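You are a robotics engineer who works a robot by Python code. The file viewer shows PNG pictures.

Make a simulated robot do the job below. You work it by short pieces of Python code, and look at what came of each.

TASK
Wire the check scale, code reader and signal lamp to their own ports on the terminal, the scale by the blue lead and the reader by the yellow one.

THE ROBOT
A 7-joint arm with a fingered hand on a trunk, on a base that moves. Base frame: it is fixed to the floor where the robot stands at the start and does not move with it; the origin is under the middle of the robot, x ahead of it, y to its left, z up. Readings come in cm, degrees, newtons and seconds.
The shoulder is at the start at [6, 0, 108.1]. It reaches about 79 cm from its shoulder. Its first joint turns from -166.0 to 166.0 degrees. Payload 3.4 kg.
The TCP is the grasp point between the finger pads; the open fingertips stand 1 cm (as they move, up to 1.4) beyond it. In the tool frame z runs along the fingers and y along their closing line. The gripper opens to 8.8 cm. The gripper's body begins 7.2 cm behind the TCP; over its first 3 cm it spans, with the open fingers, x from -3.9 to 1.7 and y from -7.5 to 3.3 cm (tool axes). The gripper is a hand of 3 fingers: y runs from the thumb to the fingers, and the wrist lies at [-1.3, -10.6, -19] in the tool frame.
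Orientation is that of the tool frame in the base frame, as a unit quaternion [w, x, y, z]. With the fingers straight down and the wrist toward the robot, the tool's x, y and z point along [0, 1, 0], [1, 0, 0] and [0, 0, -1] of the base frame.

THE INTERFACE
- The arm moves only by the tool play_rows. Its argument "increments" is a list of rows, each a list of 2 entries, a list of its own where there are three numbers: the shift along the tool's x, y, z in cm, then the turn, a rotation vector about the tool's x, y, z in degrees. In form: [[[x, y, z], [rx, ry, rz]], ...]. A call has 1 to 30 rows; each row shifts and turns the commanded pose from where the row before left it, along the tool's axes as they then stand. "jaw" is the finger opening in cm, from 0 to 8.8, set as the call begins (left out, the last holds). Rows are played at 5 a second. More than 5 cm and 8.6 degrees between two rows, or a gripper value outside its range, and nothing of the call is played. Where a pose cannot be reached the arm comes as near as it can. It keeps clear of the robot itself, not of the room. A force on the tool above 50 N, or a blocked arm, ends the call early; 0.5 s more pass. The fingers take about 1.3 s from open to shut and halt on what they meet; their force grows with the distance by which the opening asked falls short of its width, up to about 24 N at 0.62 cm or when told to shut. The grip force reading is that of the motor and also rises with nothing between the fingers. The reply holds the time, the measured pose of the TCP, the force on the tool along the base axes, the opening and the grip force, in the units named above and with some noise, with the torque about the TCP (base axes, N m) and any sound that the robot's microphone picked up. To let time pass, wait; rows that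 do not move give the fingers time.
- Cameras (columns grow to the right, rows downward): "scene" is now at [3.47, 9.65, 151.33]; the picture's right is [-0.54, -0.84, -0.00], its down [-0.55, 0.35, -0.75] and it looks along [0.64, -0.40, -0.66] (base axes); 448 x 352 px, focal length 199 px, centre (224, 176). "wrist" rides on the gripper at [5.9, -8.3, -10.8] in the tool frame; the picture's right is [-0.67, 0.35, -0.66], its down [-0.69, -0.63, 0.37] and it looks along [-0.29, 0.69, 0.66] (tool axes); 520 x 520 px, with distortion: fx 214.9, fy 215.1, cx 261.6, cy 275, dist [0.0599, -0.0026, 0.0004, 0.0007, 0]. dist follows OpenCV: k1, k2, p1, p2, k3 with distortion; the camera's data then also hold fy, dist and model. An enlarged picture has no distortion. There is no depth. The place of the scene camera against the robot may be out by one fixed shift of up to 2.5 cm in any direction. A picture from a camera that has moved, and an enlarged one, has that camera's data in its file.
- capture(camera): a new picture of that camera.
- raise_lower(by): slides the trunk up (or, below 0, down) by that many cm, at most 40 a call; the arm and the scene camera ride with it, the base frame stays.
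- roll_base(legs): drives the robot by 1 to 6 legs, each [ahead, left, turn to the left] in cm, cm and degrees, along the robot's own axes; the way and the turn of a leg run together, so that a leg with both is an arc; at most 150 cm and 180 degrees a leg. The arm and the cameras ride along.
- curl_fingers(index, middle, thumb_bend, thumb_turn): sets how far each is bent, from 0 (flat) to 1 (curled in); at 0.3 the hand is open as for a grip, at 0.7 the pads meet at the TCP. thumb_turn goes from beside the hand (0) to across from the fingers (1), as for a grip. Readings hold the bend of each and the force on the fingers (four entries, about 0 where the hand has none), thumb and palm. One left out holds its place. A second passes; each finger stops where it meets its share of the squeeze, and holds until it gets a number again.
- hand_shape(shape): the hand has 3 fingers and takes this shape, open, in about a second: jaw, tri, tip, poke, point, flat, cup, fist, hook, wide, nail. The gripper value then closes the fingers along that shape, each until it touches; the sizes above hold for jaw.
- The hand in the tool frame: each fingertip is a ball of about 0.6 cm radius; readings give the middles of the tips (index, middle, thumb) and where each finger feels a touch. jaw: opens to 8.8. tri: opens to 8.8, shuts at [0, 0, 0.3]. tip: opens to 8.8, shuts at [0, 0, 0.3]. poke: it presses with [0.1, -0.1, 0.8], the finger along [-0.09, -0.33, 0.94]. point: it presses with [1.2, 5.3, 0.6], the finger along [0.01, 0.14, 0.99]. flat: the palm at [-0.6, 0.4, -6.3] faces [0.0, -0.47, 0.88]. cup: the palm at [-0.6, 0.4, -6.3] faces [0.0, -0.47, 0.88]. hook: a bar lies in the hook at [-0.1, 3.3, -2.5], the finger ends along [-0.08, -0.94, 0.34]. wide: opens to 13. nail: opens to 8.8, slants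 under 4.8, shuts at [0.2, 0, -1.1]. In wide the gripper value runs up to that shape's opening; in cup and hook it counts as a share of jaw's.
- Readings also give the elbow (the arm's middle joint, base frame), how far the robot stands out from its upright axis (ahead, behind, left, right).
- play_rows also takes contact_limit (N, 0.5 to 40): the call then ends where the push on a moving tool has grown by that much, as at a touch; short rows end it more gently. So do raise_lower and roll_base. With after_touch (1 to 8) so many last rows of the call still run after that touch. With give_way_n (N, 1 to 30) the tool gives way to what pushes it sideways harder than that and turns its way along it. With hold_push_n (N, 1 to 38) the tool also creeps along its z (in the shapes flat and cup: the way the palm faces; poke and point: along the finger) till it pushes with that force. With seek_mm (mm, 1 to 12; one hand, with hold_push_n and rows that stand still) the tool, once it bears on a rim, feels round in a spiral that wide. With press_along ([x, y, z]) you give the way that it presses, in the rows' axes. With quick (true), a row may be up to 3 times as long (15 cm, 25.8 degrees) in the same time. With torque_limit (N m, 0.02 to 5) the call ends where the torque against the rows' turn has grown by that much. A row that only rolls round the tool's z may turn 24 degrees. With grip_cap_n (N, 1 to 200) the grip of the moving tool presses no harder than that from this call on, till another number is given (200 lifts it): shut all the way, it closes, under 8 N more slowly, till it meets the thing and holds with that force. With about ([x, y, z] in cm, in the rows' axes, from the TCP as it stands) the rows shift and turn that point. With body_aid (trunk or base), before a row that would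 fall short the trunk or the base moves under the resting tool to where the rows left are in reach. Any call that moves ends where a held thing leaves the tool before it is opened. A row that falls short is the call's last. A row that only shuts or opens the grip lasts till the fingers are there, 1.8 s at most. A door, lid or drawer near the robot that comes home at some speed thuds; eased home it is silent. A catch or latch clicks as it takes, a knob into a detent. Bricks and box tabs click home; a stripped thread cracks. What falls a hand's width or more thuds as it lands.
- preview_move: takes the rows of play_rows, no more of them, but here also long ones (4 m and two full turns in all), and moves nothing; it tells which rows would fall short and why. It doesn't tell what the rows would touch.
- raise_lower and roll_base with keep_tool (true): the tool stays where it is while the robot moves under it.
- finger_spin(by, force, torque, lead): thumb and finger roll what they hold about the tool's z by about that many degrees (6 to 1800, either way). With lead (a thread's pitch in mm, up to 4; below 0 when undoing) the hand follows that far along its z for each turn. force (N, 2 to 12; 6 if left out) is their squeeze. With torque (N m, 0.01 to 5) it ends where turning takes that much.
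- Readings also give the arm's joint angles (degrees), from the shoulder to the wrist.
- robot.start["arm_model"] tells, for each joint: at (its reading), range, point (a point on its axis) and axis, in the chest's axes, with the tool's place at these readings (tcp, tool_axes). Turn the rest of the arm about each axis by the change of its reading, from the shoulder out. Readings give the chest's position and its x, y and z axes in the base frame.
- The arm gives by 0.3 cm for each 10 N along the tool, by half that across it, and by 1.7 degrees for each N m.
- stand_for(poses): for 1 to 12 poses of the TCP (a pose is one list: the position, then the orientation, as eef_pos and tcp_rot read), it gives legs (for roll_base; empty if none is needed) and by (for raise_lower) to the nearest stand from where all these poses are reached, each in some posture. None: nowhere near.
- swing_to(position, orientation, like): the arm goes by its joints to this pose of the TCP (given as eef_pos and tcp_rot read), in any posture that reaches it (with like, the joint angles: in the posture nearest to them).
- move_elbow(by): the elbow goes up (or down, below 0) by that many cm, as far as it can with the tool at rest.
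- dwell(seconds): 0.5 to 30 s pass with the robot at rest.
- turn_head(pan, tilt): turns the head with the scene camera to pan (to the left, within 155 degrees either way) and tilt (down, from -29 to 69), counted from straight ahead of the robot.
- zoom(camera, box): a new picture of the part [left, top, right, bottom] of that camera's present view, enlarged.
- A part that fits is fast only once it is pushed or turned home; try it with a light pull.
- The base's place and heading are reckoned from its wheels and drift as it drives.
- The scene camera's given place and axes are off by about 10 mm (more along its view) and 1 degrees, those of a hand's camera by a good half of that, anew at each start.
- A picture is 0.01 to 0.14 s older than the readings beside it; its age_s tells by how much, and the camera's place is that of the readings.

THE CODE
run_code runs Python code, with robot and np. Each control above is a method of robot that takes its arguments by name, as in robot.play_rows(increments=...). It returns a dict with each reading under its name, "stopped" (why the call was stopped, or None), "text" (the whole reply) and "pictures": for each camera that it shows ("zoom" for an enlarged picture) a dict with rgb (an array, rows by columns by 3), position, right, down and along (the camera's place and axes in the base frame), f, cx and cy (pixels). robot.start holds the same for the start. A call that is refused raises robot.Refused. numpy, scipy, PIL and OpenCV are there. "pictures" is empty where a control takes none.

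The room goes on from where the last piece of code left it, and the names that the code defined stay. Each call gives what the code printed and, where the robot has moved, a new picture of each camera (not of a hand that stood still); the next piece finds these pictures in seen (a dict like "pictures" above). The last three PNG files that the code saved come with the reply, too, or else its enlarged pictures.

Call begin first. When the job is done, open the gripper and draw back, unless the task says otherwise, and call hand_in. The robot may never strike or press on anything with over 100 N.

Request:
begin()

```text
The code runs in /workdir/runs/start0.
t: 0.0
eef_pos: [16.67, -33.16, 119.19]
tcp_rot: [0.0, 0.707, 0.707, 0.001]
ft_force: [-0.1, -0.2, 0.4]
torque: [0.04, -0.03, -0.01]
width: 8.75
gripper_force: 0.0
shape: jaw
bend: [0.3, 0.3, 0.3, 0.97]
finger forces: [0.0, 0.1, 0.0, 0.0, 0.1, 0.0]
fingertips: [[0.47, 4.88, 0.17], [-0.96, 4.95, 0.28], [-0.04, -4.96, 0.09]]
joint angles: [-17.3, -36.5, -73.4, 88.8, -3.7, 81.5, -59.2]
elbow: [-7.11, -7.47, 129.85]
trunk travel left (down, up): [-55.4, 3.6]
robot x, y, heading: [0.13, 0.01, -0.3]
stands out: [24.5, 24.5, 23.9, 39.3]
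chest position: [-0.22, -0.03, 108.14]
chest axes: [[1.0, 0.0, 0.0011], [0.0, 1.0, 0.0], [-0.0011, 0.0, 1.0]]
head pan, tilt: [-32.5, 41.2]
at 0 s; pictures: scene, wrist
```

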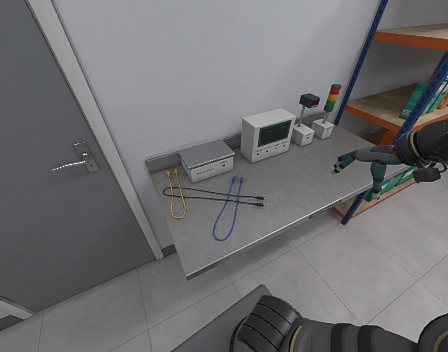

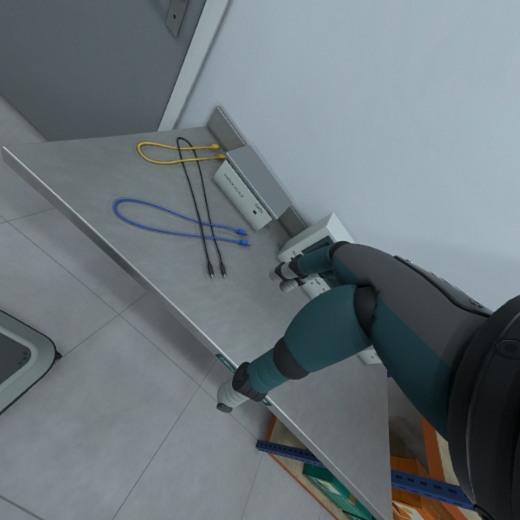

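```python
import pprint
for k,v in robot.start.items():
    if k not in ('pictures','text'): print(k, v)
for k,v in robot.start['pictures'].items():
    print(k,{a:b for a,b in v.items() if a!='rgb'})
r=robot.zoom(camera='scene',box=[150,130,280,250])
r2=robot.zoom(camera='scene',box=[230,75,350,175])
print(r['pictures']['zoom']['rgb'].shape, {a:b for a,b in r['pictures']['zoom'].items() if a!='rgb'})
```

```text
stopped None
t 0.0
eef_pos [16.67, -33.16, 119.19]
tcp_rot [0.0, 0.707, 0.707, 0.001]
ft_force [-0.1, -0.2, 0.4]
torque [0.04, -0.03, -0.01]
width 8.75
gripper_force 0.0
shape jaw
bend [0.3, 0.3, 0.3, 0.97]
finger forces [0.0, 0.1, 0.0, 0.0, 0.1, 0.0]
fingertips [[0.47, 4.88, 0.17], [-0.96, 4.95, 0.28], [-0.04, -4.96, 0.09]]
joint angles [-17.3, -36.5, -73.4, 88.8, -3.7, 81.5, -59.2]
elbow [-7.11, -7.47, 129.85]
trunk travel left (down, up) [-55.4, 3.6]
robot x, y, heading [0.13, 0.01, -0.3]
stands out [24.5, 24.5, 23.9, 39.3]
chest position [-0.22, -0.03, 108.14]
chest axes [[1.0, 0.0, 0.0011], [0.0, 1.0, 0.0], [-0.0011, 0.0, 1.0]]
head pan, tilt [-32.5, 41.2]
arm_model {'at': [-17.32, -36.48, -73.39, 88.8, -3.69, 81.53, -59.24], 'range': [[-164.0, 164.0], [-84.0, 118.0], [-147.0, 147.0], [2.0, 147.0], [-164.0, 164.0], [-115.0, 115.0], [-172.0, 172.0]], 'point': [[6.1, 0.0, -15.32], [6.12, 0.0, 0.03], [1.69, -1.38, 6.31], [-6.91, -7.51, 21.56], [-3.99, -16.5, 26.15], [6.42, -34.45, 30.09], [10.63, -34.45, 24.49]], 'axis': [[-0.0011, 0.0, -1.0], [-0.2977, 0.9547, 0.0003], [-0.5667, -0.177, 0.8047], [0.6511, 0.5022, 0.5691], [0.4928, -0.85, 0.1862], [0.6869, 0.5114, 0.5163], [0.6009, -0.0001, -0.7993]], 'slides': [False, False, False, False, False, False, False], 'tcp': [16.99, -33.19, 11.1], 'tool_axes': [[0.0001, 1.0, 0.0], [1.0, -0.0001, -0.0012], [-0.0012, 0.0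, -1.0]]}
scene {'position': array([  3.47,   9.65, 151.33]), 'right': array([-5.375e-01, -8.433e-01, -6.000e-04]), 'down': array([-0.5549,  0.3542, -0.7527]), 'along': array([ 0.635 , -0.4043, -0.6583]), 'f': 199.1, 'cx': 224.0, 'cy': 176.0, 'age_s': 0.101}
wrist {'position': array([  8.43, -27.29, 129.92]), 'right': array([ 0.348 , -0.6703,  0.6554]), 'down': array([-0.6297, -0.6851, -0.3664]), 'along': array([ 0.6946, -0.2852, -0.6604]), 'f': 214.9, 'cx': 261.6, 'cy': 275.0, 'fy': 215.1, 'dist': array([ 0.0599, -0.0026,  0.0004,  0.0007,  0.    ]), 'model': 'radial', 'age_s': 0.109}
(352, 448, 3) {'position': array([  3.47,   9.65, 151.33]), 'right': array([-5.375e-01, -8.433e-01, -6.000e-04]), 'down': array([-0.5549,  0.3542, -0.7527]), 'along': array([ 0.635 , -0.4043, -0.6583]), 'f': 584.1, 'cx': 250.4, 'cy': 134.9, 'age_s': 0.101}
at 0 s; pictures: 002_zoom.png, 003_zoom.png
```

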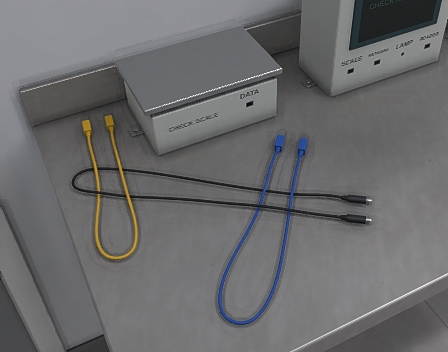

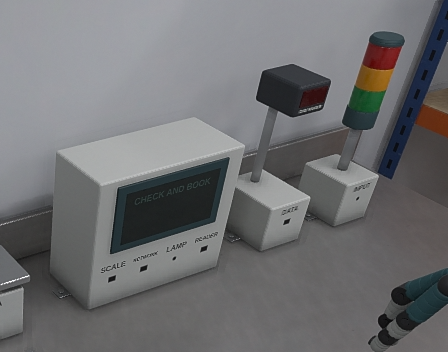

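```python
import time, cv2
from PIL import Image
from scipy.spatial.transform import Rotation as Rot
def ray(p,u,v):
    if 'dist' in p and p.get('dist') is not None:
        K=np.array([[p['f'],0,p['cx']],[0,p.get('fy',p['f']),p['cy']],[0,0,1]])
        x,y=cv2.undistortPoints(np.array([[[u,v]]],float),K,np.array(p['dist']))[0,0]
    else:
        x=(u-p['cx'])/p['f'];y=(v-p['cy'])/p.get('fy',p['f'])
    d=x*np.array(p['right'])+y*np.array(p['down'])+np.array(p['along'])
    return np.array(p['position'],float),d/np.linalg.norm(d)
def onz(p,u,v,z):
    o,d=ray(p,u,v);return o+d*(z-o[2])/d[2]
def onplane(p,u,v,p0,n):
    o,d=ray(p,u,v);return o+d*((np.array(p0)-o)@n)/(d@n)
def tri(*obs):
    A=np.zeros((3,3));b=np.zeros(3);rs=[]
    for p,u,v in obs:
        o,d=ray(p,u,v);M=np.eye(3)-np.outer(d,d);A+=M;b+=M@o;rs.append((o,M))
    X=np.linalg.solve(A,b)
    return X,[round(float(np.linalg.norm(M@(X-o))),2) for o,M in rs]
def proj(p,X):
    d=np.array(X,float)-p['position'];x=d@p['right']/(d@p['along']);y=d@p['down']/(d@p['along'])
    if 'dist' in p and p.get('dist') is not None:
        k1,k2,p1,p2,k3=p['dist'];r2=x*x+y*y;s=1+k1*r2+k2*r2*r2+k3*r2**3
        x,y=x*s+2*p1*x*y+p2*(r2+2*x*x),y*s+p1*(r2+2*y*y)+2*p2*x*y
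    return np.array([p['cx']+p['f']*x,p['cy']+p.get('fy',p['f'])*y])
np.set_printoptions(precision=2,suppress=True,linewidth=150)
S0=robot.start['pictures']['scene'];W0=robot.start['pictures']['wrist']
for nm,a,b in [('table near-left',(187,274),(2,147)),('blue1',(234,179),(243,232)),('blue2',(242,179),(245,243)),('black1',(262,198),(223,273)),('black2',(261,204),(211,273)),('yel',(168,173),(215,147))]:
    print(nm,tri((S0,*a),(W0,*b)))
z1=robot.zoom(camera='wrist',box=[100,110,290,300])['pictures']['zoom']
z2=robot.zoom(camera='scene',box=[215,160,275,215])['pictures']['zoom']
z3=robot.zoom(camera='scene',box=[155,160,215,225])['pictures']['zoom']
```

```text
table near-left (array([33.51,  4.88, 84.28]), [0.05, 0.05])
blue1 (array([ 61.98, -33.4 ,  86.15]), [0.11, 0.11])
blue2 (array([ 59.1 , -36.11,  86.53]), [0.25, 0.25])
black1 (array([ 44.5 , -36.27,  86.41]), [0.18, 0.18])
black2 (array([ 42.34, -33.97,  85.88]), [0.25, 0.25])
yel (array([84.14, -7.79, 85.3 ]), [0.3, 0.3])
at 0 s; pictures: 004_zoom.png, 005_zoom.png, 006_zoom.png
```

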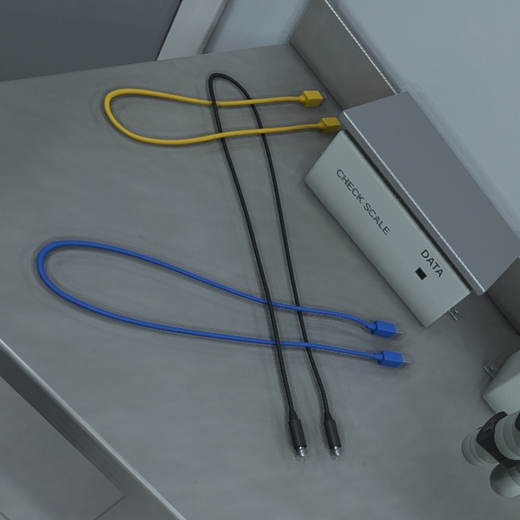

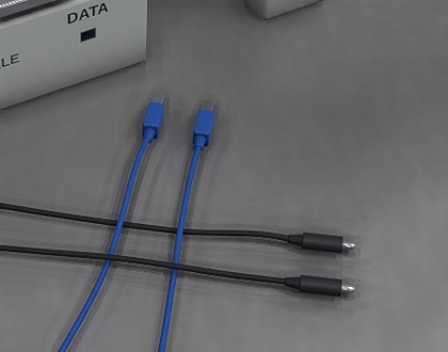

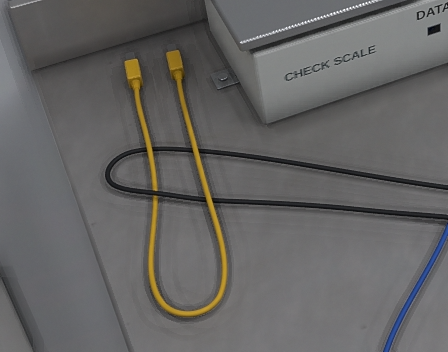

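```python
for nm,a in [('near-left',(187,274)),('near mid',(280,228)),('near right',(382,181)),('far-left',(149,173)),('scale fl',(194,182)),('scale fr',(234,170)),('term fl',(253,162)),('term fr',(289,151)),('reader fl',(301,146)),('reader fr',(313,142)),('lamp fl',(321,139)),('lamp fr',(331,136)),('blue loop',(221,240)),('yel loop',(178,218)),('black loop',(163,192)),('far right',(335,124))]:
    print(nm,onz(S0,*a,85))
r=robot.turn_head(pan=-60,tilt=45)
print(r['text'])
```

```text
near-left [33.24  4.93 85.  ]
near mid [ 29.76 -32.94  85.  ]
near right [ 22.51 -94.55  85.  ]
far-left [90.22  0.22 85.  ]
scale fl [ 71.59 -16.32  85.  ]
scale fr [ 68.66 -38.07  85.  ]
term fl [ 68.73 -50.83  85.  ]
term fr [ 65.71 -75.51  85.  ]
reader fl [ 65.62 -85.72  85.  ]
reader fr [ 64.73 -95.69  85.  ]
lamp fl [  64.37 -103.     85.  ]
lamp fr [  63.29 -111.75   85.  ]
blue loop [ 37.71 -10.81  85.  ]
yel loop [55.61 -1.29 85.  ]
black loop [73.17 -1.19 85.  ]
far right [  72.42 -129.16   85.  ]
t: 1.3
eef_pos: [16.67, -33.13, 119.17]
tcp_rot: [0.0, 0.707, 0.707, 0.001]
ft_force: [0.3, -0.3, -0.3]
torque: [0.01, -0.01, 0.0]
width: 8.75
gripper_force: 0.0
shape: jaw
bend: [0.3, 0.3, 0.3, 0.97]
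finger forces: [0.0, 0.1, 0.0, 0.0, 0.0, 0.1]
fingertips: [[0.47, 4.88, 0.17], [-0.96, 4.95, 0.28], [-0.04, -4.96, 0.09]]
joint angles: [-17.2, -36.5, -73.3, 88.9, -3.7, 81.4, -59.2]
elbow: [-7.1, -7.32, 129.51]
trunk travel left (down, up): [-55.4, 3.6]
robot x, y, heading: [0.13, 0.01, -0.3]
stands out: [24.5, 24.5, 23.7, 39.3]
chest position: [-0.22, -0.03, 108.14]
chest axes: [[1.0, 0.0, 0.0011], [0.0, 1.0, 0.0], [-0.0011, 0.0, 1.0]]
head pan, tilt: [-60.0, 44.9]
at 1 s; pictures: scene, wrist
```

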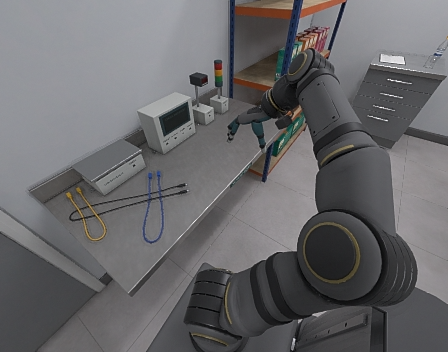

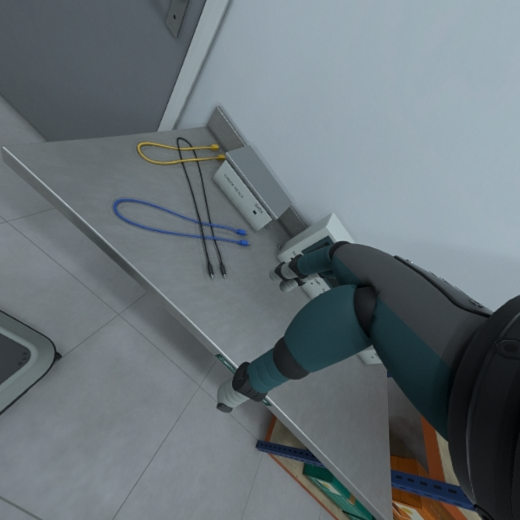

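```python
def save(p,name,scale=1):
    im=Image.fromarray(p['rgb'] if isinstance(p,dict) else p)
    if scale!=1: im=im.resize((int(im.width*scale),int(im.height*scale)),Image.LANCZOS)
    im.save(name)
ims=[]
for pan,tilt in [(0,69),(-90,60),(-150,50),(80,55)]:
    r=robot.turn_head(pan=pan,tilt=tilt)
    p=r['pictures'].get('scene') or robot.capture(camera='scene')['pictures']['scene']
    ims.append(p['rgb']);print(p['position'])
save(np.vstack([np.hstack(ims[:2]),np.hstack(ims[2:])]),'around.png',1.4)
r=robot.turn_head(pan=-35,tilt=45)
```

```text
[  0.9   15.79 146.82]
[ -6.17   7.12 148.01]
[-15.09  10.67 149.66]
[ -4.54  25.16 148.78]
at 13 s; pictures: scene, wrist, around.png
```

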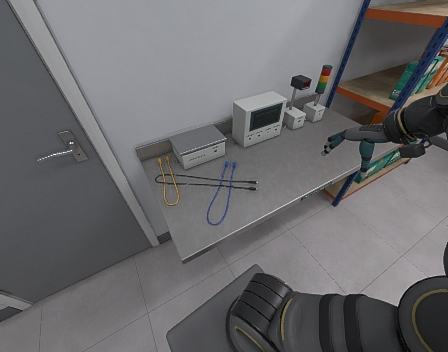

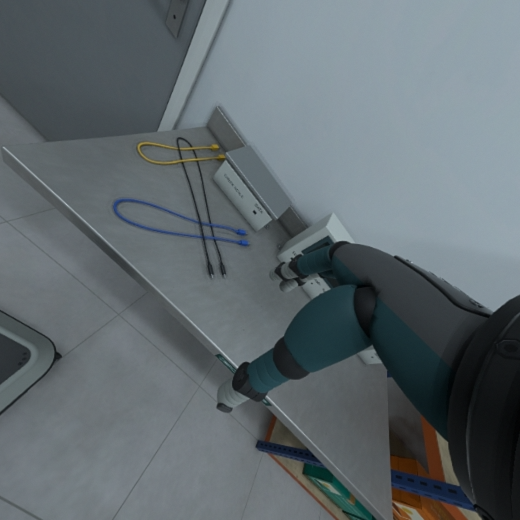

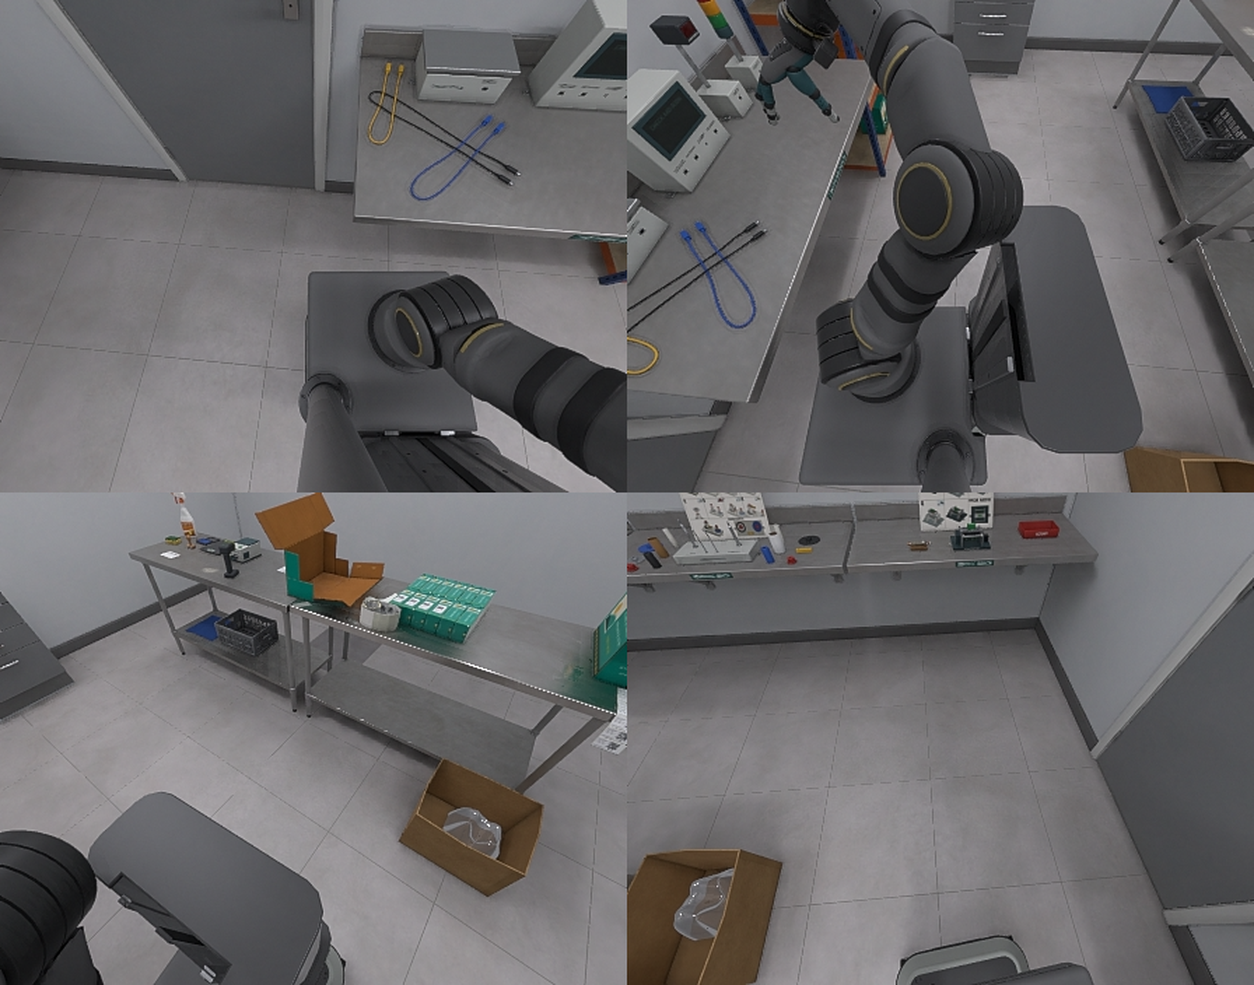

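```python
r=robot.roll_base(legs=[[0,0,-5.8],[0,-25,0],[5,0,0]])
print(r['text'])
r=robot.turn_head(pan=-15,tilt=50)
S1=r['pictures']['scene']
```

```text
t: 15.8
eef_pos: [15.6, -60.29, 119.3]
tcp_rot: [0.0, 0.743, 0.669, 0.001]
ft_force: [0.4, 0.5, -0.4]
torque: [-0.02, -0.03, -0.01]
width: 8.76
gripper_force: 0.1
shape: jaw
bend: [0.3, 0.3, 0.3, 0.97]
finger forces: [0.0, 0.0, 0.0, 0.0, 0.0, 0.1]
fingertips: [[0.47, 4.88, 0.17], [-0.96, 4.95, 0.28], [-0.04, -4.96, 0.09]]
joint angles: [-17.2, -36.5, -73.3, 88.9, -3.7, 81.5, -59.2]
elbow: [-5.64, -32.63, 129.63]
trunk travel left (down, up): [-55.4, 3.6]
robot x, y, heading: [2.38, -25.86, -5.9]
stands out: [27.5, 27.7, 27.6, 39.3]
chest position: [2.33, -25.86, 108.07]
chest axes: [[0.9948, -0.1021, 0.0019], [0.1021, 0.9948, 0.0], [-0.0019, 0.0002, 1.0]]
head pan, tilt: [-35.0, 44.9]
Traceback (most recent call last):
  File "code5", line 4, in <module>
    S1=r['pictures']['scene']
       ~~~~~~~~~~~~~^^^^^^^^^
KeyError: 'scene'
at 17 s; pictures: scene, wrist
```

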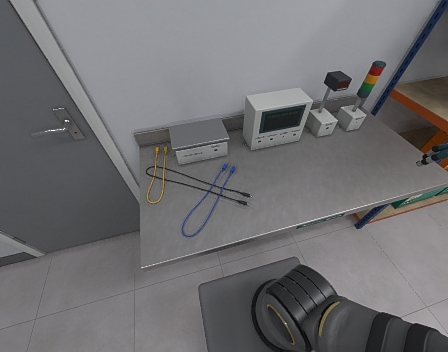

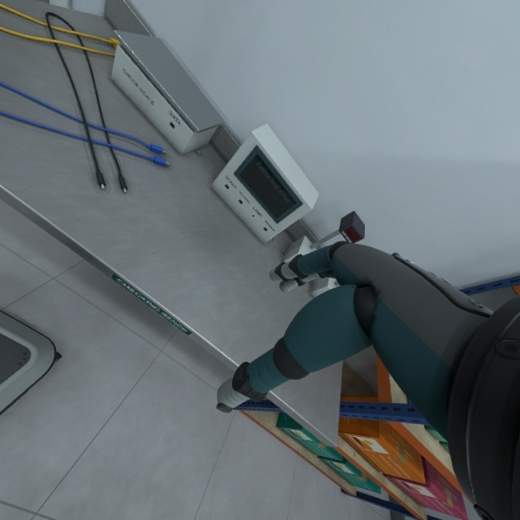

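```python
S1=seen['scene'];W1=seen['wrist']
def zoom(cam,c,half,name=None):
    W,H=(448,352) if cam=='scene' else (520,520)
    hh=half*H/W
    box=[c[0]-half,c[1]-hh,c[0]+half,c[1]+hh]
    dx=max(0,-box[0])-max(0,box[2]-W);dy=max(0,-box[1])-max(0,box[3]-H)
    box=[box[0]+dx,box[1]+dy,box[2]+dx,box[3]+dy]
    p=robot.zoom(camera=cam,box=[float(b) for b in box])['pictures']['zoom']
    if name: save(p,name)
    return p
za=zoom('scene',(220,162),30);zb=zoom('scene',(279,137),30);zc=zoom('scene',(340,122),30);zd=zoom('scene',(160,158),30)
save(np.vstack([np.hstack([za['rgb'],zb['rgb']]),np.hstack([zc['rgb'],zd['rgb']])]),'z.png',1.5)
```

```text
at 17 s; pictures: z.png
```

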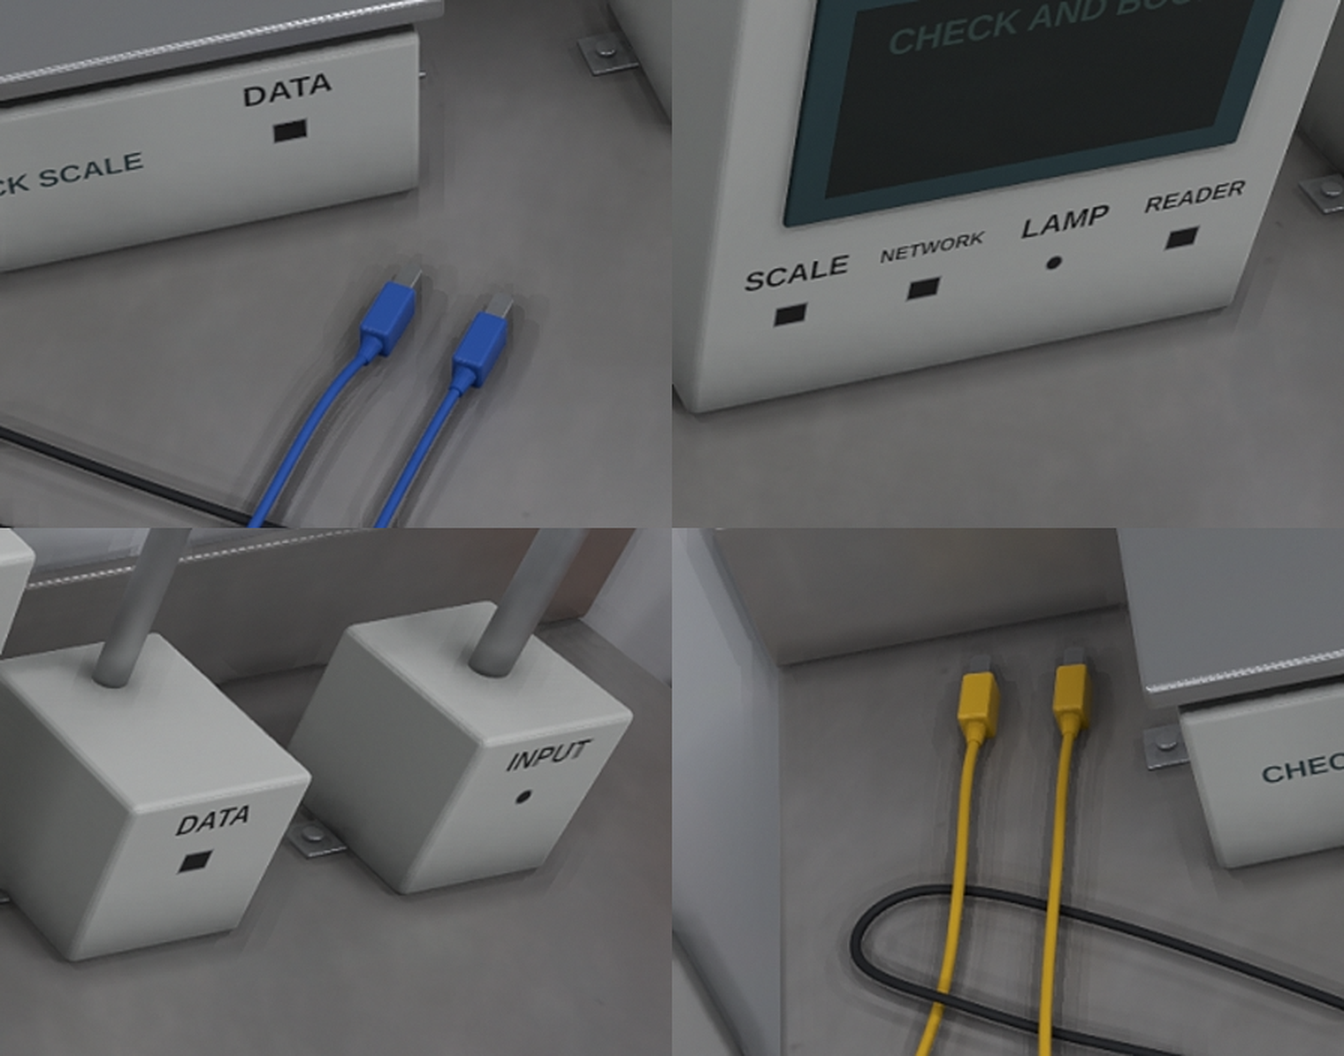

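```python
from scipy.optimize import least_squares
AM=robot.start['arm_model']
LAST=[None]
def upd(r):
    LAST[0]=r;return r
upd(r)
def q2R(q): return Rot.from_quat([q[1],q[2],q[3],q[0]]).as_matrix()
def R2q(R):
    q=Rot.from_matrix(R).as_quat();return [float(q[3]),float(q[0]),float(q[1]),float(q[2])]
def pose(r=None):
    r=r or LAST[0];return np.array(r['eef_pos'],float),q2R(r['tcp_rot'])
def fk(q,full=False):
    R=np.eye(3);t=np.zeros(3);pts=[]
    for i in range(7):
        a=np.array(AM['axis'][i]);a=a/np.linalg.norm(a);p=np.array(AM['point'][i])
        pts.append(R@p+t)
        Ri=Rot.from_rotvec(a*np.radians(q[i]-AM['at'][i])).as_matrix()
        t=R@(p-Ri@p)+t;R=R@Ri
    P=R@np.array(AM['tcp'])+t;RR=R@np.array(AM['tool_axes']).T
    return (P,RR,np.array(pts)) if full else (P,RR)
def chest(r=None):
    r=r or LAST[0];return np.array(r['chest position']),np.array(r['chest axes']).T
RNG=np.array(AM['range'])
def iks(P,R,n=30,ch=None,seed=0):
    c,C=ch or chest();Pl=C.T@(np.array(P)-c);Rl=C.T@R;out=[];rs=np.random.RandomState(seed)
    mid=RNG.mean(1);half=(RNG[:,1]-RNG[:,0])/2
    for k in range(n):
        q0=mid+half*rs.uniform(-.8,.8,7)
        def f(q):
            p,rr=fk(q);return np.r_[p-Pl,20*Rot.from_matrix(rr@Rl.T).as_rotvec(),0.05*((q-mid)/half)**3]
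        s=least_squares(f,q0,bounds=(RNG[:,0],RNG[:,1]),max_nfev=80)
        if np.linalg.norm(s.fun[:6])<0.15 and not any(np.abs(s.x-o[0]).max()<15 for o in out):
            pts=fk(s.x,True)[2];out.append((s.x,C@pts[3]+c))
    return out
PSI=-6.1
def UV(psi=None):
    a=np.radians(PSI if psi is None else psi);return np.array([np.cos(a),np.sin(a),0]),np.array([-np.sin(a),np.cos(a),0])
EZ=np.array([0,0,1.])
def B(u,v,z):
    U,V=UV();return u*U+v*V+z*EZ
def toB(X):
    U,V=UV();return np.array([X@U,X@V,X[2]])
def toolR(yaw,tilt):
    d,_=UV(PSI+yaw);t=np.radians(tilt)
    z=np.sin(t)*d-np.cos(t)*EZ;x=np.cos(t)*d+np.sin(t)*EZ
    return np.column_stack([x,np.cross(z,x),z])
def mkrows(P0,R0,P1,R1,step=3.0,rstep=6.0):
    rv=Rot.from_matrix(R0.T@R1).as_rotvec()
    n=int(max(1,np.ceil(np.linalg.norm(P1-P0)/step),np.ceil(np.degrees(np.linalg.norm(rv))/rstep)))
    rows=[];R=R0.copy()
    for i in range(n):
        rows.append([[float(x) for x in R.T@(P1-P0)/n],[float(x) for x in np.degrees(rv/n)]])
        R=R@Rot.from_rotvec(rv/n).as_matrix()
    return rows
def st(r=None):
    r=r or LAST[0];P,R=pose(r)
    print('t',r['t'],'B',toB(P),'F',r['ft_force'],'w',r['width'],'gf',r['gripper_force'],'q',r['joint angles'],'elb',toB(np.array(r['elbow'])),'stop',r['stopped'])
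print(fk(r['joint angles'])[0], chest()[1].T@(pose()[0]-chest()[0]))
for nm,P,R in [('hover blue',B(58,-28,100),toolR(0,45)),('scale',B(70,-27,90),toolR(0,45)),('termS',B(70,-47,90),toolR(0,45)),('blue pick',B(64,-27,86),toolR(-40,45)),('yellow',B(84,0,86),toolR(0,45)),('black',B(48,-31,86),toolR(-130,45))]:
    print(nm)
    for q,e in iks(P,R,14): print('  ',q.round(0),toB(e))
```

```text
[ 16.99 -33.2   11.09] [ 16.88 -33.23  11.11]
hover blue
   [-84.  63. -88. 123.  41.  21.  90.] [ 17.18  -2.48 119.63]
   [-10.  13.   4. 123.  97. -47.   3.] [ 20.5  -23.47 132.57]
   [-123.  -65.  -91.  123. -121.   98.  172.] [ 27.22 -43.2  118.8 ]
   [ 22.  17.  38. 123.  91. -55.   4.] [ 21.43 -27.06 132.21]
   [  96.  -67.   91.  123. -132.  -23.  -95.] [ 17.21  -1.9  118.36]
   [ -84.   76.  -93.  123. -117.  -30. -105.] [ 17.43  -0.61 114.54]
   [-127.  -40. -104.  123.   75.  -77.    1.] [ 24.47 -36.93 127.56]
   [-79.  38. -75. 123. -37.  20. 156.] [ 17.74  -9.55 128.04]
scale
   [  3.  50.  18.  89.  85. -54.   4.] [ 33.25 -25.13 122.45]
   [-148.  -74. -115.   89. -128.   82.  172.] [ 34.43 -36.2  114.02]
   [ 122.  -81.  107.   89. -139.  -24.  -73.] [ 27.82  -5.12 111.02]
   [ -60.   90.  -81.   89. -121.  -30.  -84.] [ 27.27  -4.47 107.59]
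   [-150.  -69. -120.   89.   57.  -78.   -5.] [ 34.42 -35.11 115.7 ]
   [-49.  65. -54.  89. -15.  20. 147.] [ 29.28  -8.51 117.23]
termS
   [ 21.  49.   9.  88.  73. -31.   2.] [ 32.   -32.5  122.52]
   [-125.  -71. -119.   88. -131.   59.  161.] [ 28.12 -44.25 114.94]
   [  -9.   54.  -32.   88.  -89.   11. -170.] [ 34.1  -23.29 120.91]
   [ 53.  67.  57.  88.  52. -56. -16.] [ 28.54 -43.27 116.39]
   [-126.  -69. -122.   88.   51.  -57.  -17.] [ 28.39 -43.64 115.88]
   [-22.  64. -52.  88.  53.   2.  63.] [ 34.86 -18.56 117.48]
blue pick
   [-12.  65.   9.  65. 118. -82.  12.] [ 35.66 -19.33 115.8 ]
   [-49.  85. -63.  65.  12.  67. 160.] [ 30.48  -7.4  108.94]
   [  -9.   66.   14.   65.  -66.   84. -167.] [ 35.93 -20.25 115.62]
   [ -54.  100.  -85.   65. -140.  -73.  -33.] [ 29.15  -6.6  103.46]
yellow
black
   [   4.   74.    5.   49.   -8.  113. -123.] [ 37.19 -26.78 112.14]
   [ -12.   78.  -33.   49. -160. -115.   41.] [ 37.12 -21.44 110.85]
   [  11.   75.   22.   49.  159. -115.   63.] [ 37.03 -29.14 111.6 ]
at 17 s; pictures: none, as the robot has not moved
```

```python
def play(rows,**kw):
    r=None
    for i in range(0,len(rows),30):
        r=upd(robot.play_rows(increments=rows[i:i+30],**kw))
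        if r['stopped']: print('STOPPED',r['stopped']);break
    return r
def goto(P,R=None,step=3.0,rstep=6.0,check=True,**kw):
    P0,R0=pose();R=R0 if R is None else R
    rows=mkrows(P0,R0,np.array(P,float),R,step,rstep)
    r=play(rows,**kw)
    P1,R1=pose();e=np.linalg.norm(P1-P);a=np.degrees(np.linalg.norm(Rot.from_matrix(R1.T@R).as_rotvec()))
    if e>0.4 or a>1.5: print('  off by',round(e,2),'cm',round(a,1),'deg')
    return r
def cap(cam='wrist'):
    r=robot.capture(camera=cam);p=r['pictures'][cam]
    if 'eef_pos' in r: upd(r);p['tcp']=pose(r)
    return p
P0,R0=pose()
rows=mkrows(P0,R0,B(45,-33,105),toolR(90,0))
print(robot.preview_move(increments=rows)['text'])
r=robot.capture(camera='wrist');print(r.keys())
```

```text
every row is in reach
fingertips at the last pose, as now bent (base frame): [[46.2, -37.5, 104.8], [46.2, -38.9, 104.7], [36.3, -37.0, 104.9]]
dict_keys(['stopped', 'text', 'taken', 'pictures'])
at 17 s; pictures: scene, wrist
```

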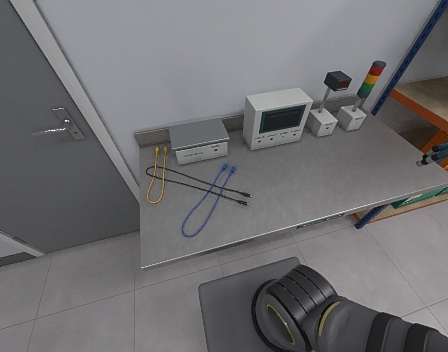

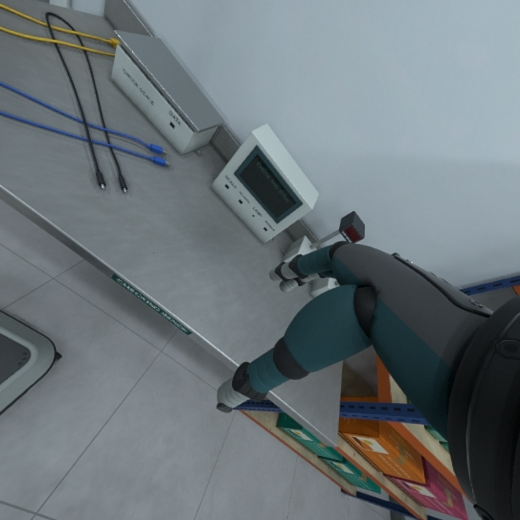

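```python
print(r['text'], r['taken'])
goto(B(45,-33,105),toolR(90,0));st()
print(LAST[0]['text'])
```

```text
taken 
t 21.0 B [ 44.97 -32.83 105.02] F [-0.2, 0.3, -0.3] w 8.76 gf 0.2 q [-5.4, -19.5, -22.9, 132.6, 7.0, 30.3, -23.6] elb [  5.59 -26.97 133.89] stop None
t: 21.0
eef_pos: [41.23, -37.42, 105.02]
tcp_rot: [0.0, 0.742, 0.67, -0.001]
ft_force: [-0.2, 0.3, -0.3]
torque: [-0.04, 0.01, -0.04]
width: 8.76
gripper_force: 0.2
shape: jaw
bend: [0.3, 0.3, 0.3, 0.97]
finger forces: [0.0, 0.1, 0.1, 0.0, 0.1, 0.1]
fingertips: [[0.47, 4.88, 0.17], [-0.96, 4.95, 0.28], [-0.04, -4.96, 0.09]]
joint angles: [-5.4, -19.5, -22.9, 132.6, 7.0, 30.3, -23.6]
elbow: [2.69, -27.41, 133.89]
joints allow a turn about the tool's z of: [170.0, -150.0]
trunk travel left (down, up): [-55.4, 3.6]
robot x, y, heading: [2.38, -25.86, -5.9]
stands out: [46.2, 27.7, 27.6, 27.0]
chest position: [2.5, -25.7, 108.02]
chest axes: [[0.9948, -0.1021, 0.0007], [0.1021, 0.9948, -0.0004], [-0.0006, 0.0005, 1.0]]
head pan, tilt: [-15.0, 50.0]
at 21 s; pictures: scene, wrist
```

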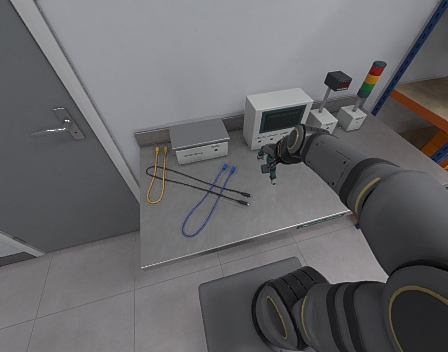

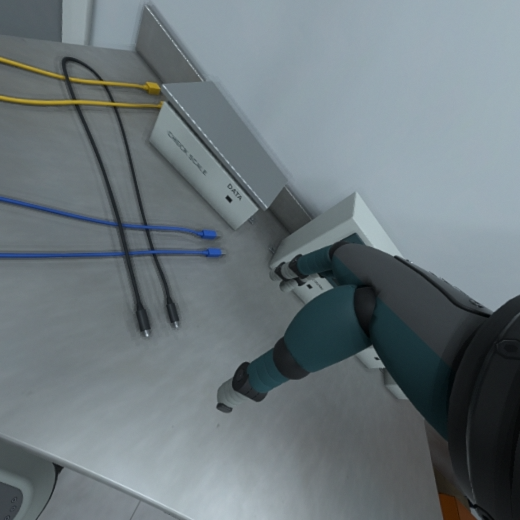

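```python
def upright(p,X,f=None,size=(520,520),up=EZ):
    # virtual pinhole camera at the same place, looking at X, with 'up' upward
    a=np.array(X,float)-p['position'];a/=np.linalg.norm(a)
    rt=np.cross(a,up);rt/=np.linalg.norm(rt);dn=np.cross(a,rt)
    f=f or p['f'];W,H=size
    uu,vv=np.meshgrid(np.arange(W),np.arange(H))
    d=((uu-W/2)/f)[...,None]*rt+((vv-H/2)/f)[...,None]*dn+a
    x=d@p['right']/(d@p['along']);y=d@p['down']/(d@p['along'])
    if p.get('dist') is not None:
        k1,k2,p1,p2,k3=p['dist'];r2=x*x+y*y;s=1+k1*r2+k2*r2*r2+k3*r2**3
        x,y=x*s+2*p1*x*y+p2*(r2+2*x*x),y*s+p1*(r2+2*y*y)+2*p2*x*y
    im=cv2.remap(p['rgb'],(p['cx']+p['f']*x).astype(np.float32),(p['cy']+p.get('fy',p['f'])*y).astype(np.float32),cv2.INTER_CUBIC)
    return dict(rgb=im,position=p['position'],right=rt,down=dn,along=a,f=f,cx=W/2,cy=H/2,src={k:v for k,v in p.items() if k!='rgb'})
def look(X,half=4,cam='wrist',p=None,up=EZ,size=520):
    p=p or cap(cam)
    c=proj(p,X);dist=np.linalg.norm(np.array(X)-p['position'])
    a=(np.array(X)-p['position'])/dist;co=a@p['along']
    hp=max(p['f']*half/dist/co**1.5*1.25, 36)
    z=zoom(cam,c,hp)
    return upright(z,X,f=size/2*dist/half,size=(size,size),up=up)
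def mosaic(ps,name,ncol=2,scale=1):
    ims=[p['rgb'] if isinstance(p,dict) else p for p in ps]
    H=max(i.shape[0] for i in ims);W=max(i.shape[1] for i in ims)
    ims=[np.pad(i,((0,H-i.shape[0]),(0,W-i.shape[1]),(0,0))) for i in ims]
    while len(ims)%ncol: ims.append(np.zeros_like(ims[0]))
    save(np.vstack([np.hstack(ims[i:i+ncol]) for i in range(0,len(ims),ncol)]),name,scale)
Wa=seen['wrist']
print(toB(tri((Wa,228,199),(W1,172,125),(S1,212,152))[0]), toB(tri((Wa,209,234),(W1,157,149),(S1,225,166))[0]))
goto(B(58,-34,94),toolR(90,0));st()
p=cap()
l1=look(B(72,-26.5,90),4,p=p);l2=look(B(65,-28,86),4,p=p)
mosaic([l1,l2],'a.png')
```

```text
[ 75.08 -24.1   87.43] [ 66.16 -27.27  85.5 ]
t 23.1 B [ 57.97 -34.16  93.89] F [0.4, -0.2, -0.9] w 8.76 gf 0.2 q [-5.8, 22.2, -24.2, 111.8, 58.5, 19.9, -64.7] elb [ 23.89 -25.57 131.02] stop None
at 23 s; pictures: scene, wrist, a.png
```

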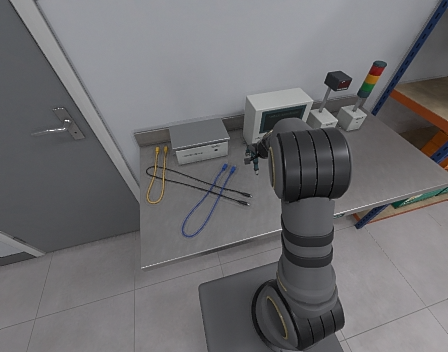

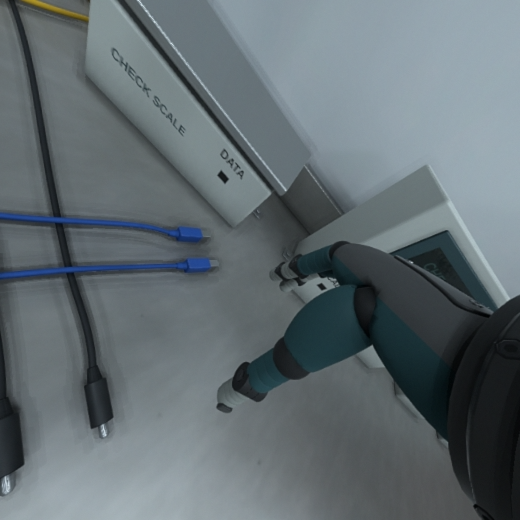

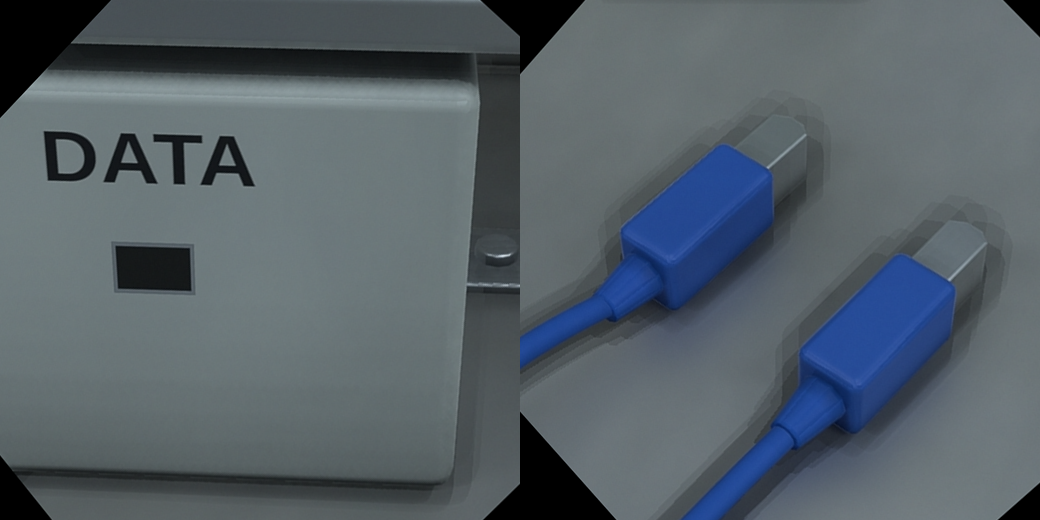

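```python
pA=p
for nm,uv in [('fl',(202,143)),('fr',(253,170)),('br',(140,262)),('bl',(101,232))]:
    print(nm,toB(onz(l2,*uv,86.3)))
goto(B(68,-36,96),toolR(70,0));st()
p=cap()
l3=look(B(72,-26.5,90),4,p=p);l4=look(B(65,-28,86),4,p=p)
mosaic([l3,l4],'a.png')
```

```text
fl [ 67.18 -27.04  86.3 ]
fr [ 66.6  -27.87  86.3 ]
br [ 64.7  -26.19  86.3 ]
bl [ 65.28 -25.55  86.3 ]
t 24.6 B [ 68.17 -35.94  96.1 ] F [0.6, 0.2, -0.1] w 8.76 gf 0.1 q [-19.5, 45.0, -44.3, 81.9, 44.3, 30.1, -17.6] elb [ 31.17 -20.32 124.88] stop None
at 25 s; pictures: scene, wrist, a.png
```

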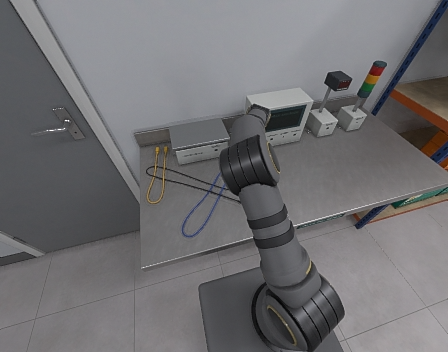

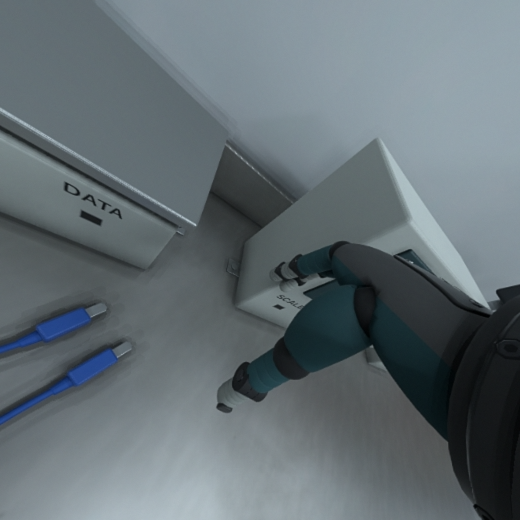

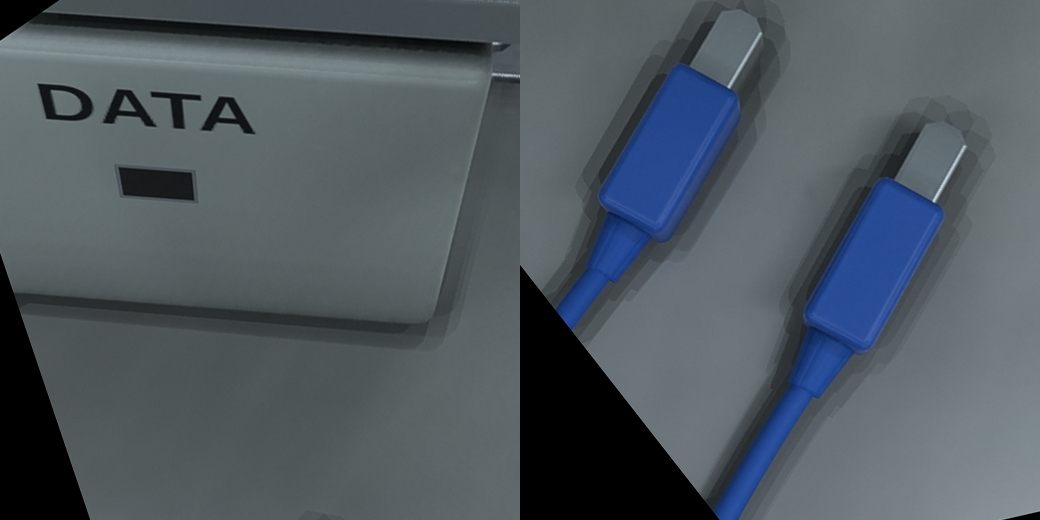

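```python
for nm,a,b in [('tl',(112,242),(115,165)),('tr',(194,244),(197,171)),('br',(195,294),(199,204)),('bl',(115,291),(120,197)),('scale bottom right',(440,484),(420,323))]:
    X,e=tri((l1,*a),(l3,*b));print(nm,toB(X),e)
for nm,a,b in [('fl',(202,143),(158,63)),('fr',(253,170),(218,95)),('br',(140,262),(136,228)),('bl',(101,232),(79,197)),('br bottom',(153,310),(143,241)),('nose edge front',(286,135),(241,38)),('nose edge back',(248,168),(210,87))]:
    X,e=tri((l2,*a),(l4,*b));print(nm,toB(X),e)
goto(B(60,-38,97),toolR(90,0))
# lean the hand so that the camera looks flatter from the right of the blue plugs
Rv=Rot.from_rotvec(np.radians(50)*EZ).as_matrix()@toolR(90,0)
goto(B(60,-37,91),Rv);st()
p=cap()
l5=look(B(72,-26.5,90),4,p=p);l6=look(B(65,-28,86),4,p=p)
mosaic([l5,l6],'a.png')
```

```text
tl [ 74.41 -23.75  88.65] [0.04, 0.04]
tr [ 74.43 -25.17  88.66] [0.02, 0.02]
br [ 74.4  -25.16  87.65] [0.03, 0.03]
bl [ 74.4  -23.75  87.64] [0.05, 0.05]
scale bottom right [ 74.68 -29.62  83.38] [0.05, 0.05]
fl [ 68.73 -26.92  84.65] [0.02, 0.02]
fr [ 68.   -27.83  84.77] [0.02, 0.02]
br [ 66.04 -26.06  84.65] [0.05, 0.05]
bl [ 66.72 -25.29  84.59] [0.03, 0.03]
br bottom [ 66.01 -26.14  83.38] [0.02, 0.02]
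nose edge front [ 68.92 -28.38  84.67] [0.04, 0.04]
nose edge back [ 68.2  -27.73  84.59] [0.03, 0.03]
t 29.6 B [ 59.85 -36.82  91.  ] F [0.1, -0.9, 0.6] w 8.76 gf 0.0 q [16.0, 43.2, -13.9, 82.8, 55.8, 59.3, -107.6] elb [ 30.66 -31.56 124.87] stop None
at 30 s; pictures: scene, wrist, a.png
```

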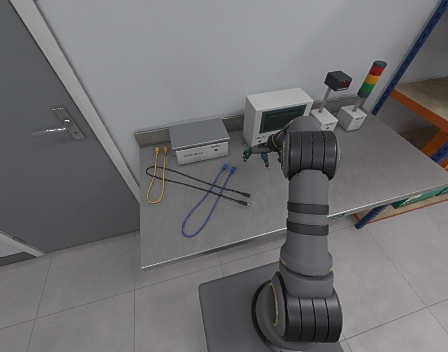

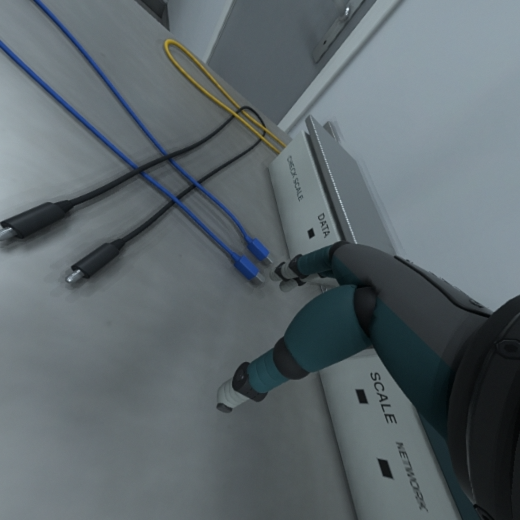

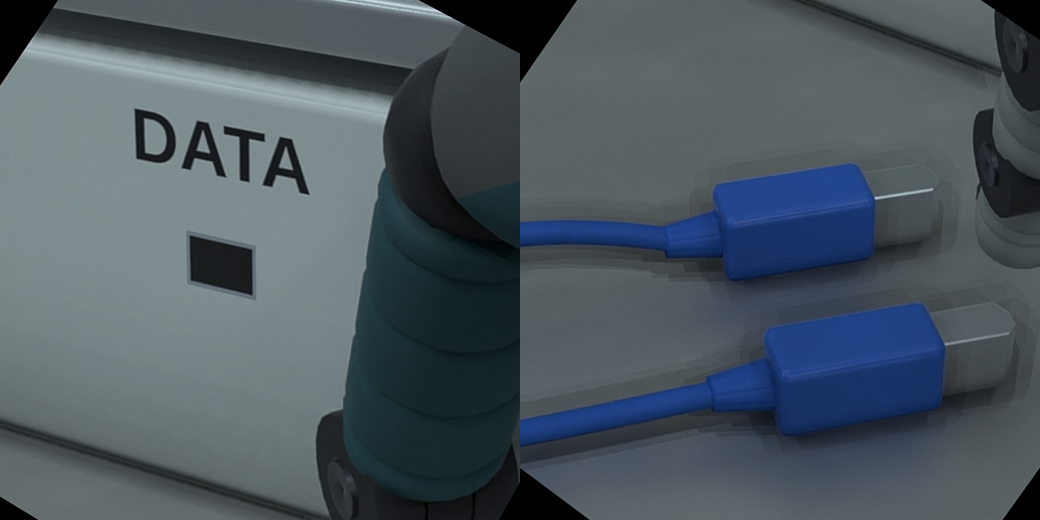

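```python
goto(B(55,-35,100),toolR(90,0))
goto(B(58,-28,102),toolR(0,40));st()
def still(n=2,**kw): return upd(robot.play_rows(increments=[[[0,0,0],[0,0,0]]]*n,**kw))
ims=[]
for sh in ['jaw','tri','tip','nail']:
    r=upd(robot.hand_shape(shape=sh))
    print(sh,'open',r['fingertips'],r['bend'])
    r=still(8,jaw=2.4);print(' 2.4',r['fingertips'],r['width'],r['bend'])
    r=still(6,jaw=1.2);print(' 1.2',r['fingertips'],r['width'],r['bend'])
    ims.append(cap()); ims.append(look(pose()[0]-5*pose()[1][:,2],12,cam='scene'))
mosaic(ims[:4],'a.png');mosaic(ims[4:],'b.png')
```

```text
t 36.9 B [ 58.   -27.94 101.89] F [-0.5, -0.2, -0.1] w 8.76 gf 0.0 q [-82.4, 59.0, -90.4, 118.3, 31.9, 28.6, 92.0] elb [ 17.72  -3.79 121.74] stop None
jaw open [[0.47, 4.88, 0.17], [-0.96, 4.95, 0.28], [-0.04, -4.96, 0.09]] [0.3, 0.3, 0.3, 0.97]
 2.4 [[0.56, 1.78, 0.22], [-0.89, 1.71, 0.28], [0.06, -1.9, 0.31]] 2.36 [0.59, 0.59, 0.6, 1.0]
 1.2 [[0.48, 1.17, 0.27], [-0.95, 1.19, 0.33], [0.0, -1.21, 0.18]] 1.2 [0.65, 0.65, 0.65, 1.0]
tri open [[0.71, 4.76, 0.3], [-0.68, 4.8, 0.41], [-0.02, -4.95, 0.17]] [0.31, 0.31, 0.35, 0.98]
 2.4 [[0.69, 1.75, 0.43], [-0.74, 1.76, 0.37], [-0.09, -1.81, 0.26]] 2.22 [0.58, 0.58, 0.59, 1.0]
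 1.2 [[0.69, 1.17, 0.33], [-0.67, 1.2, 0.22], [0.03, -1.35, 0.25]] 1.23 [0.65, 0.65, 0.64, 1.0]
tip open [[0.21, 4.96, 0.2], [-0.81, -0.29, -3.77], [-0.05, -5.0, 0.11]] [0.31, 0.91, 0.33, 0.98]
 2.4 [[0.02, 1.78, 0.36], [-0.84, -0.34, -3.95], [0.04, -1.86, 0.16]] 2.23 [0.59, 0.93, 0.59, 1.0]
 1.2 [[-0.05, 1.17, 0.33], [-0.73, -0.33, -3.91], [0.02, -1.28, 0.2]] 1.26 [0.65, 0.93, 0.64, 1.0]
nail open [[-0.01, 4.79, 0.18], [-0.73, -0.33, -3.91], [0.02, -4.9, 0.21]] [0.32, 0.93, 0.34, 0.97]
 2.4 [[0.24, 1.81, -0.97], [-0.73, -0.33, -3.91], [0.12, -1.87, -1.19]] 2.4 [0.7, 0.93, 0.5, 1.0]
 1.2 [[0.23, 1.2, -1.16], [-0.76, -0.22, -4.03], [0.19, -1.3, -1.12]] 1.19 [0.73, 0.93, 0.5, 1.0]
at 60 s; pictures: scene, wrist, a.png, b.png
```

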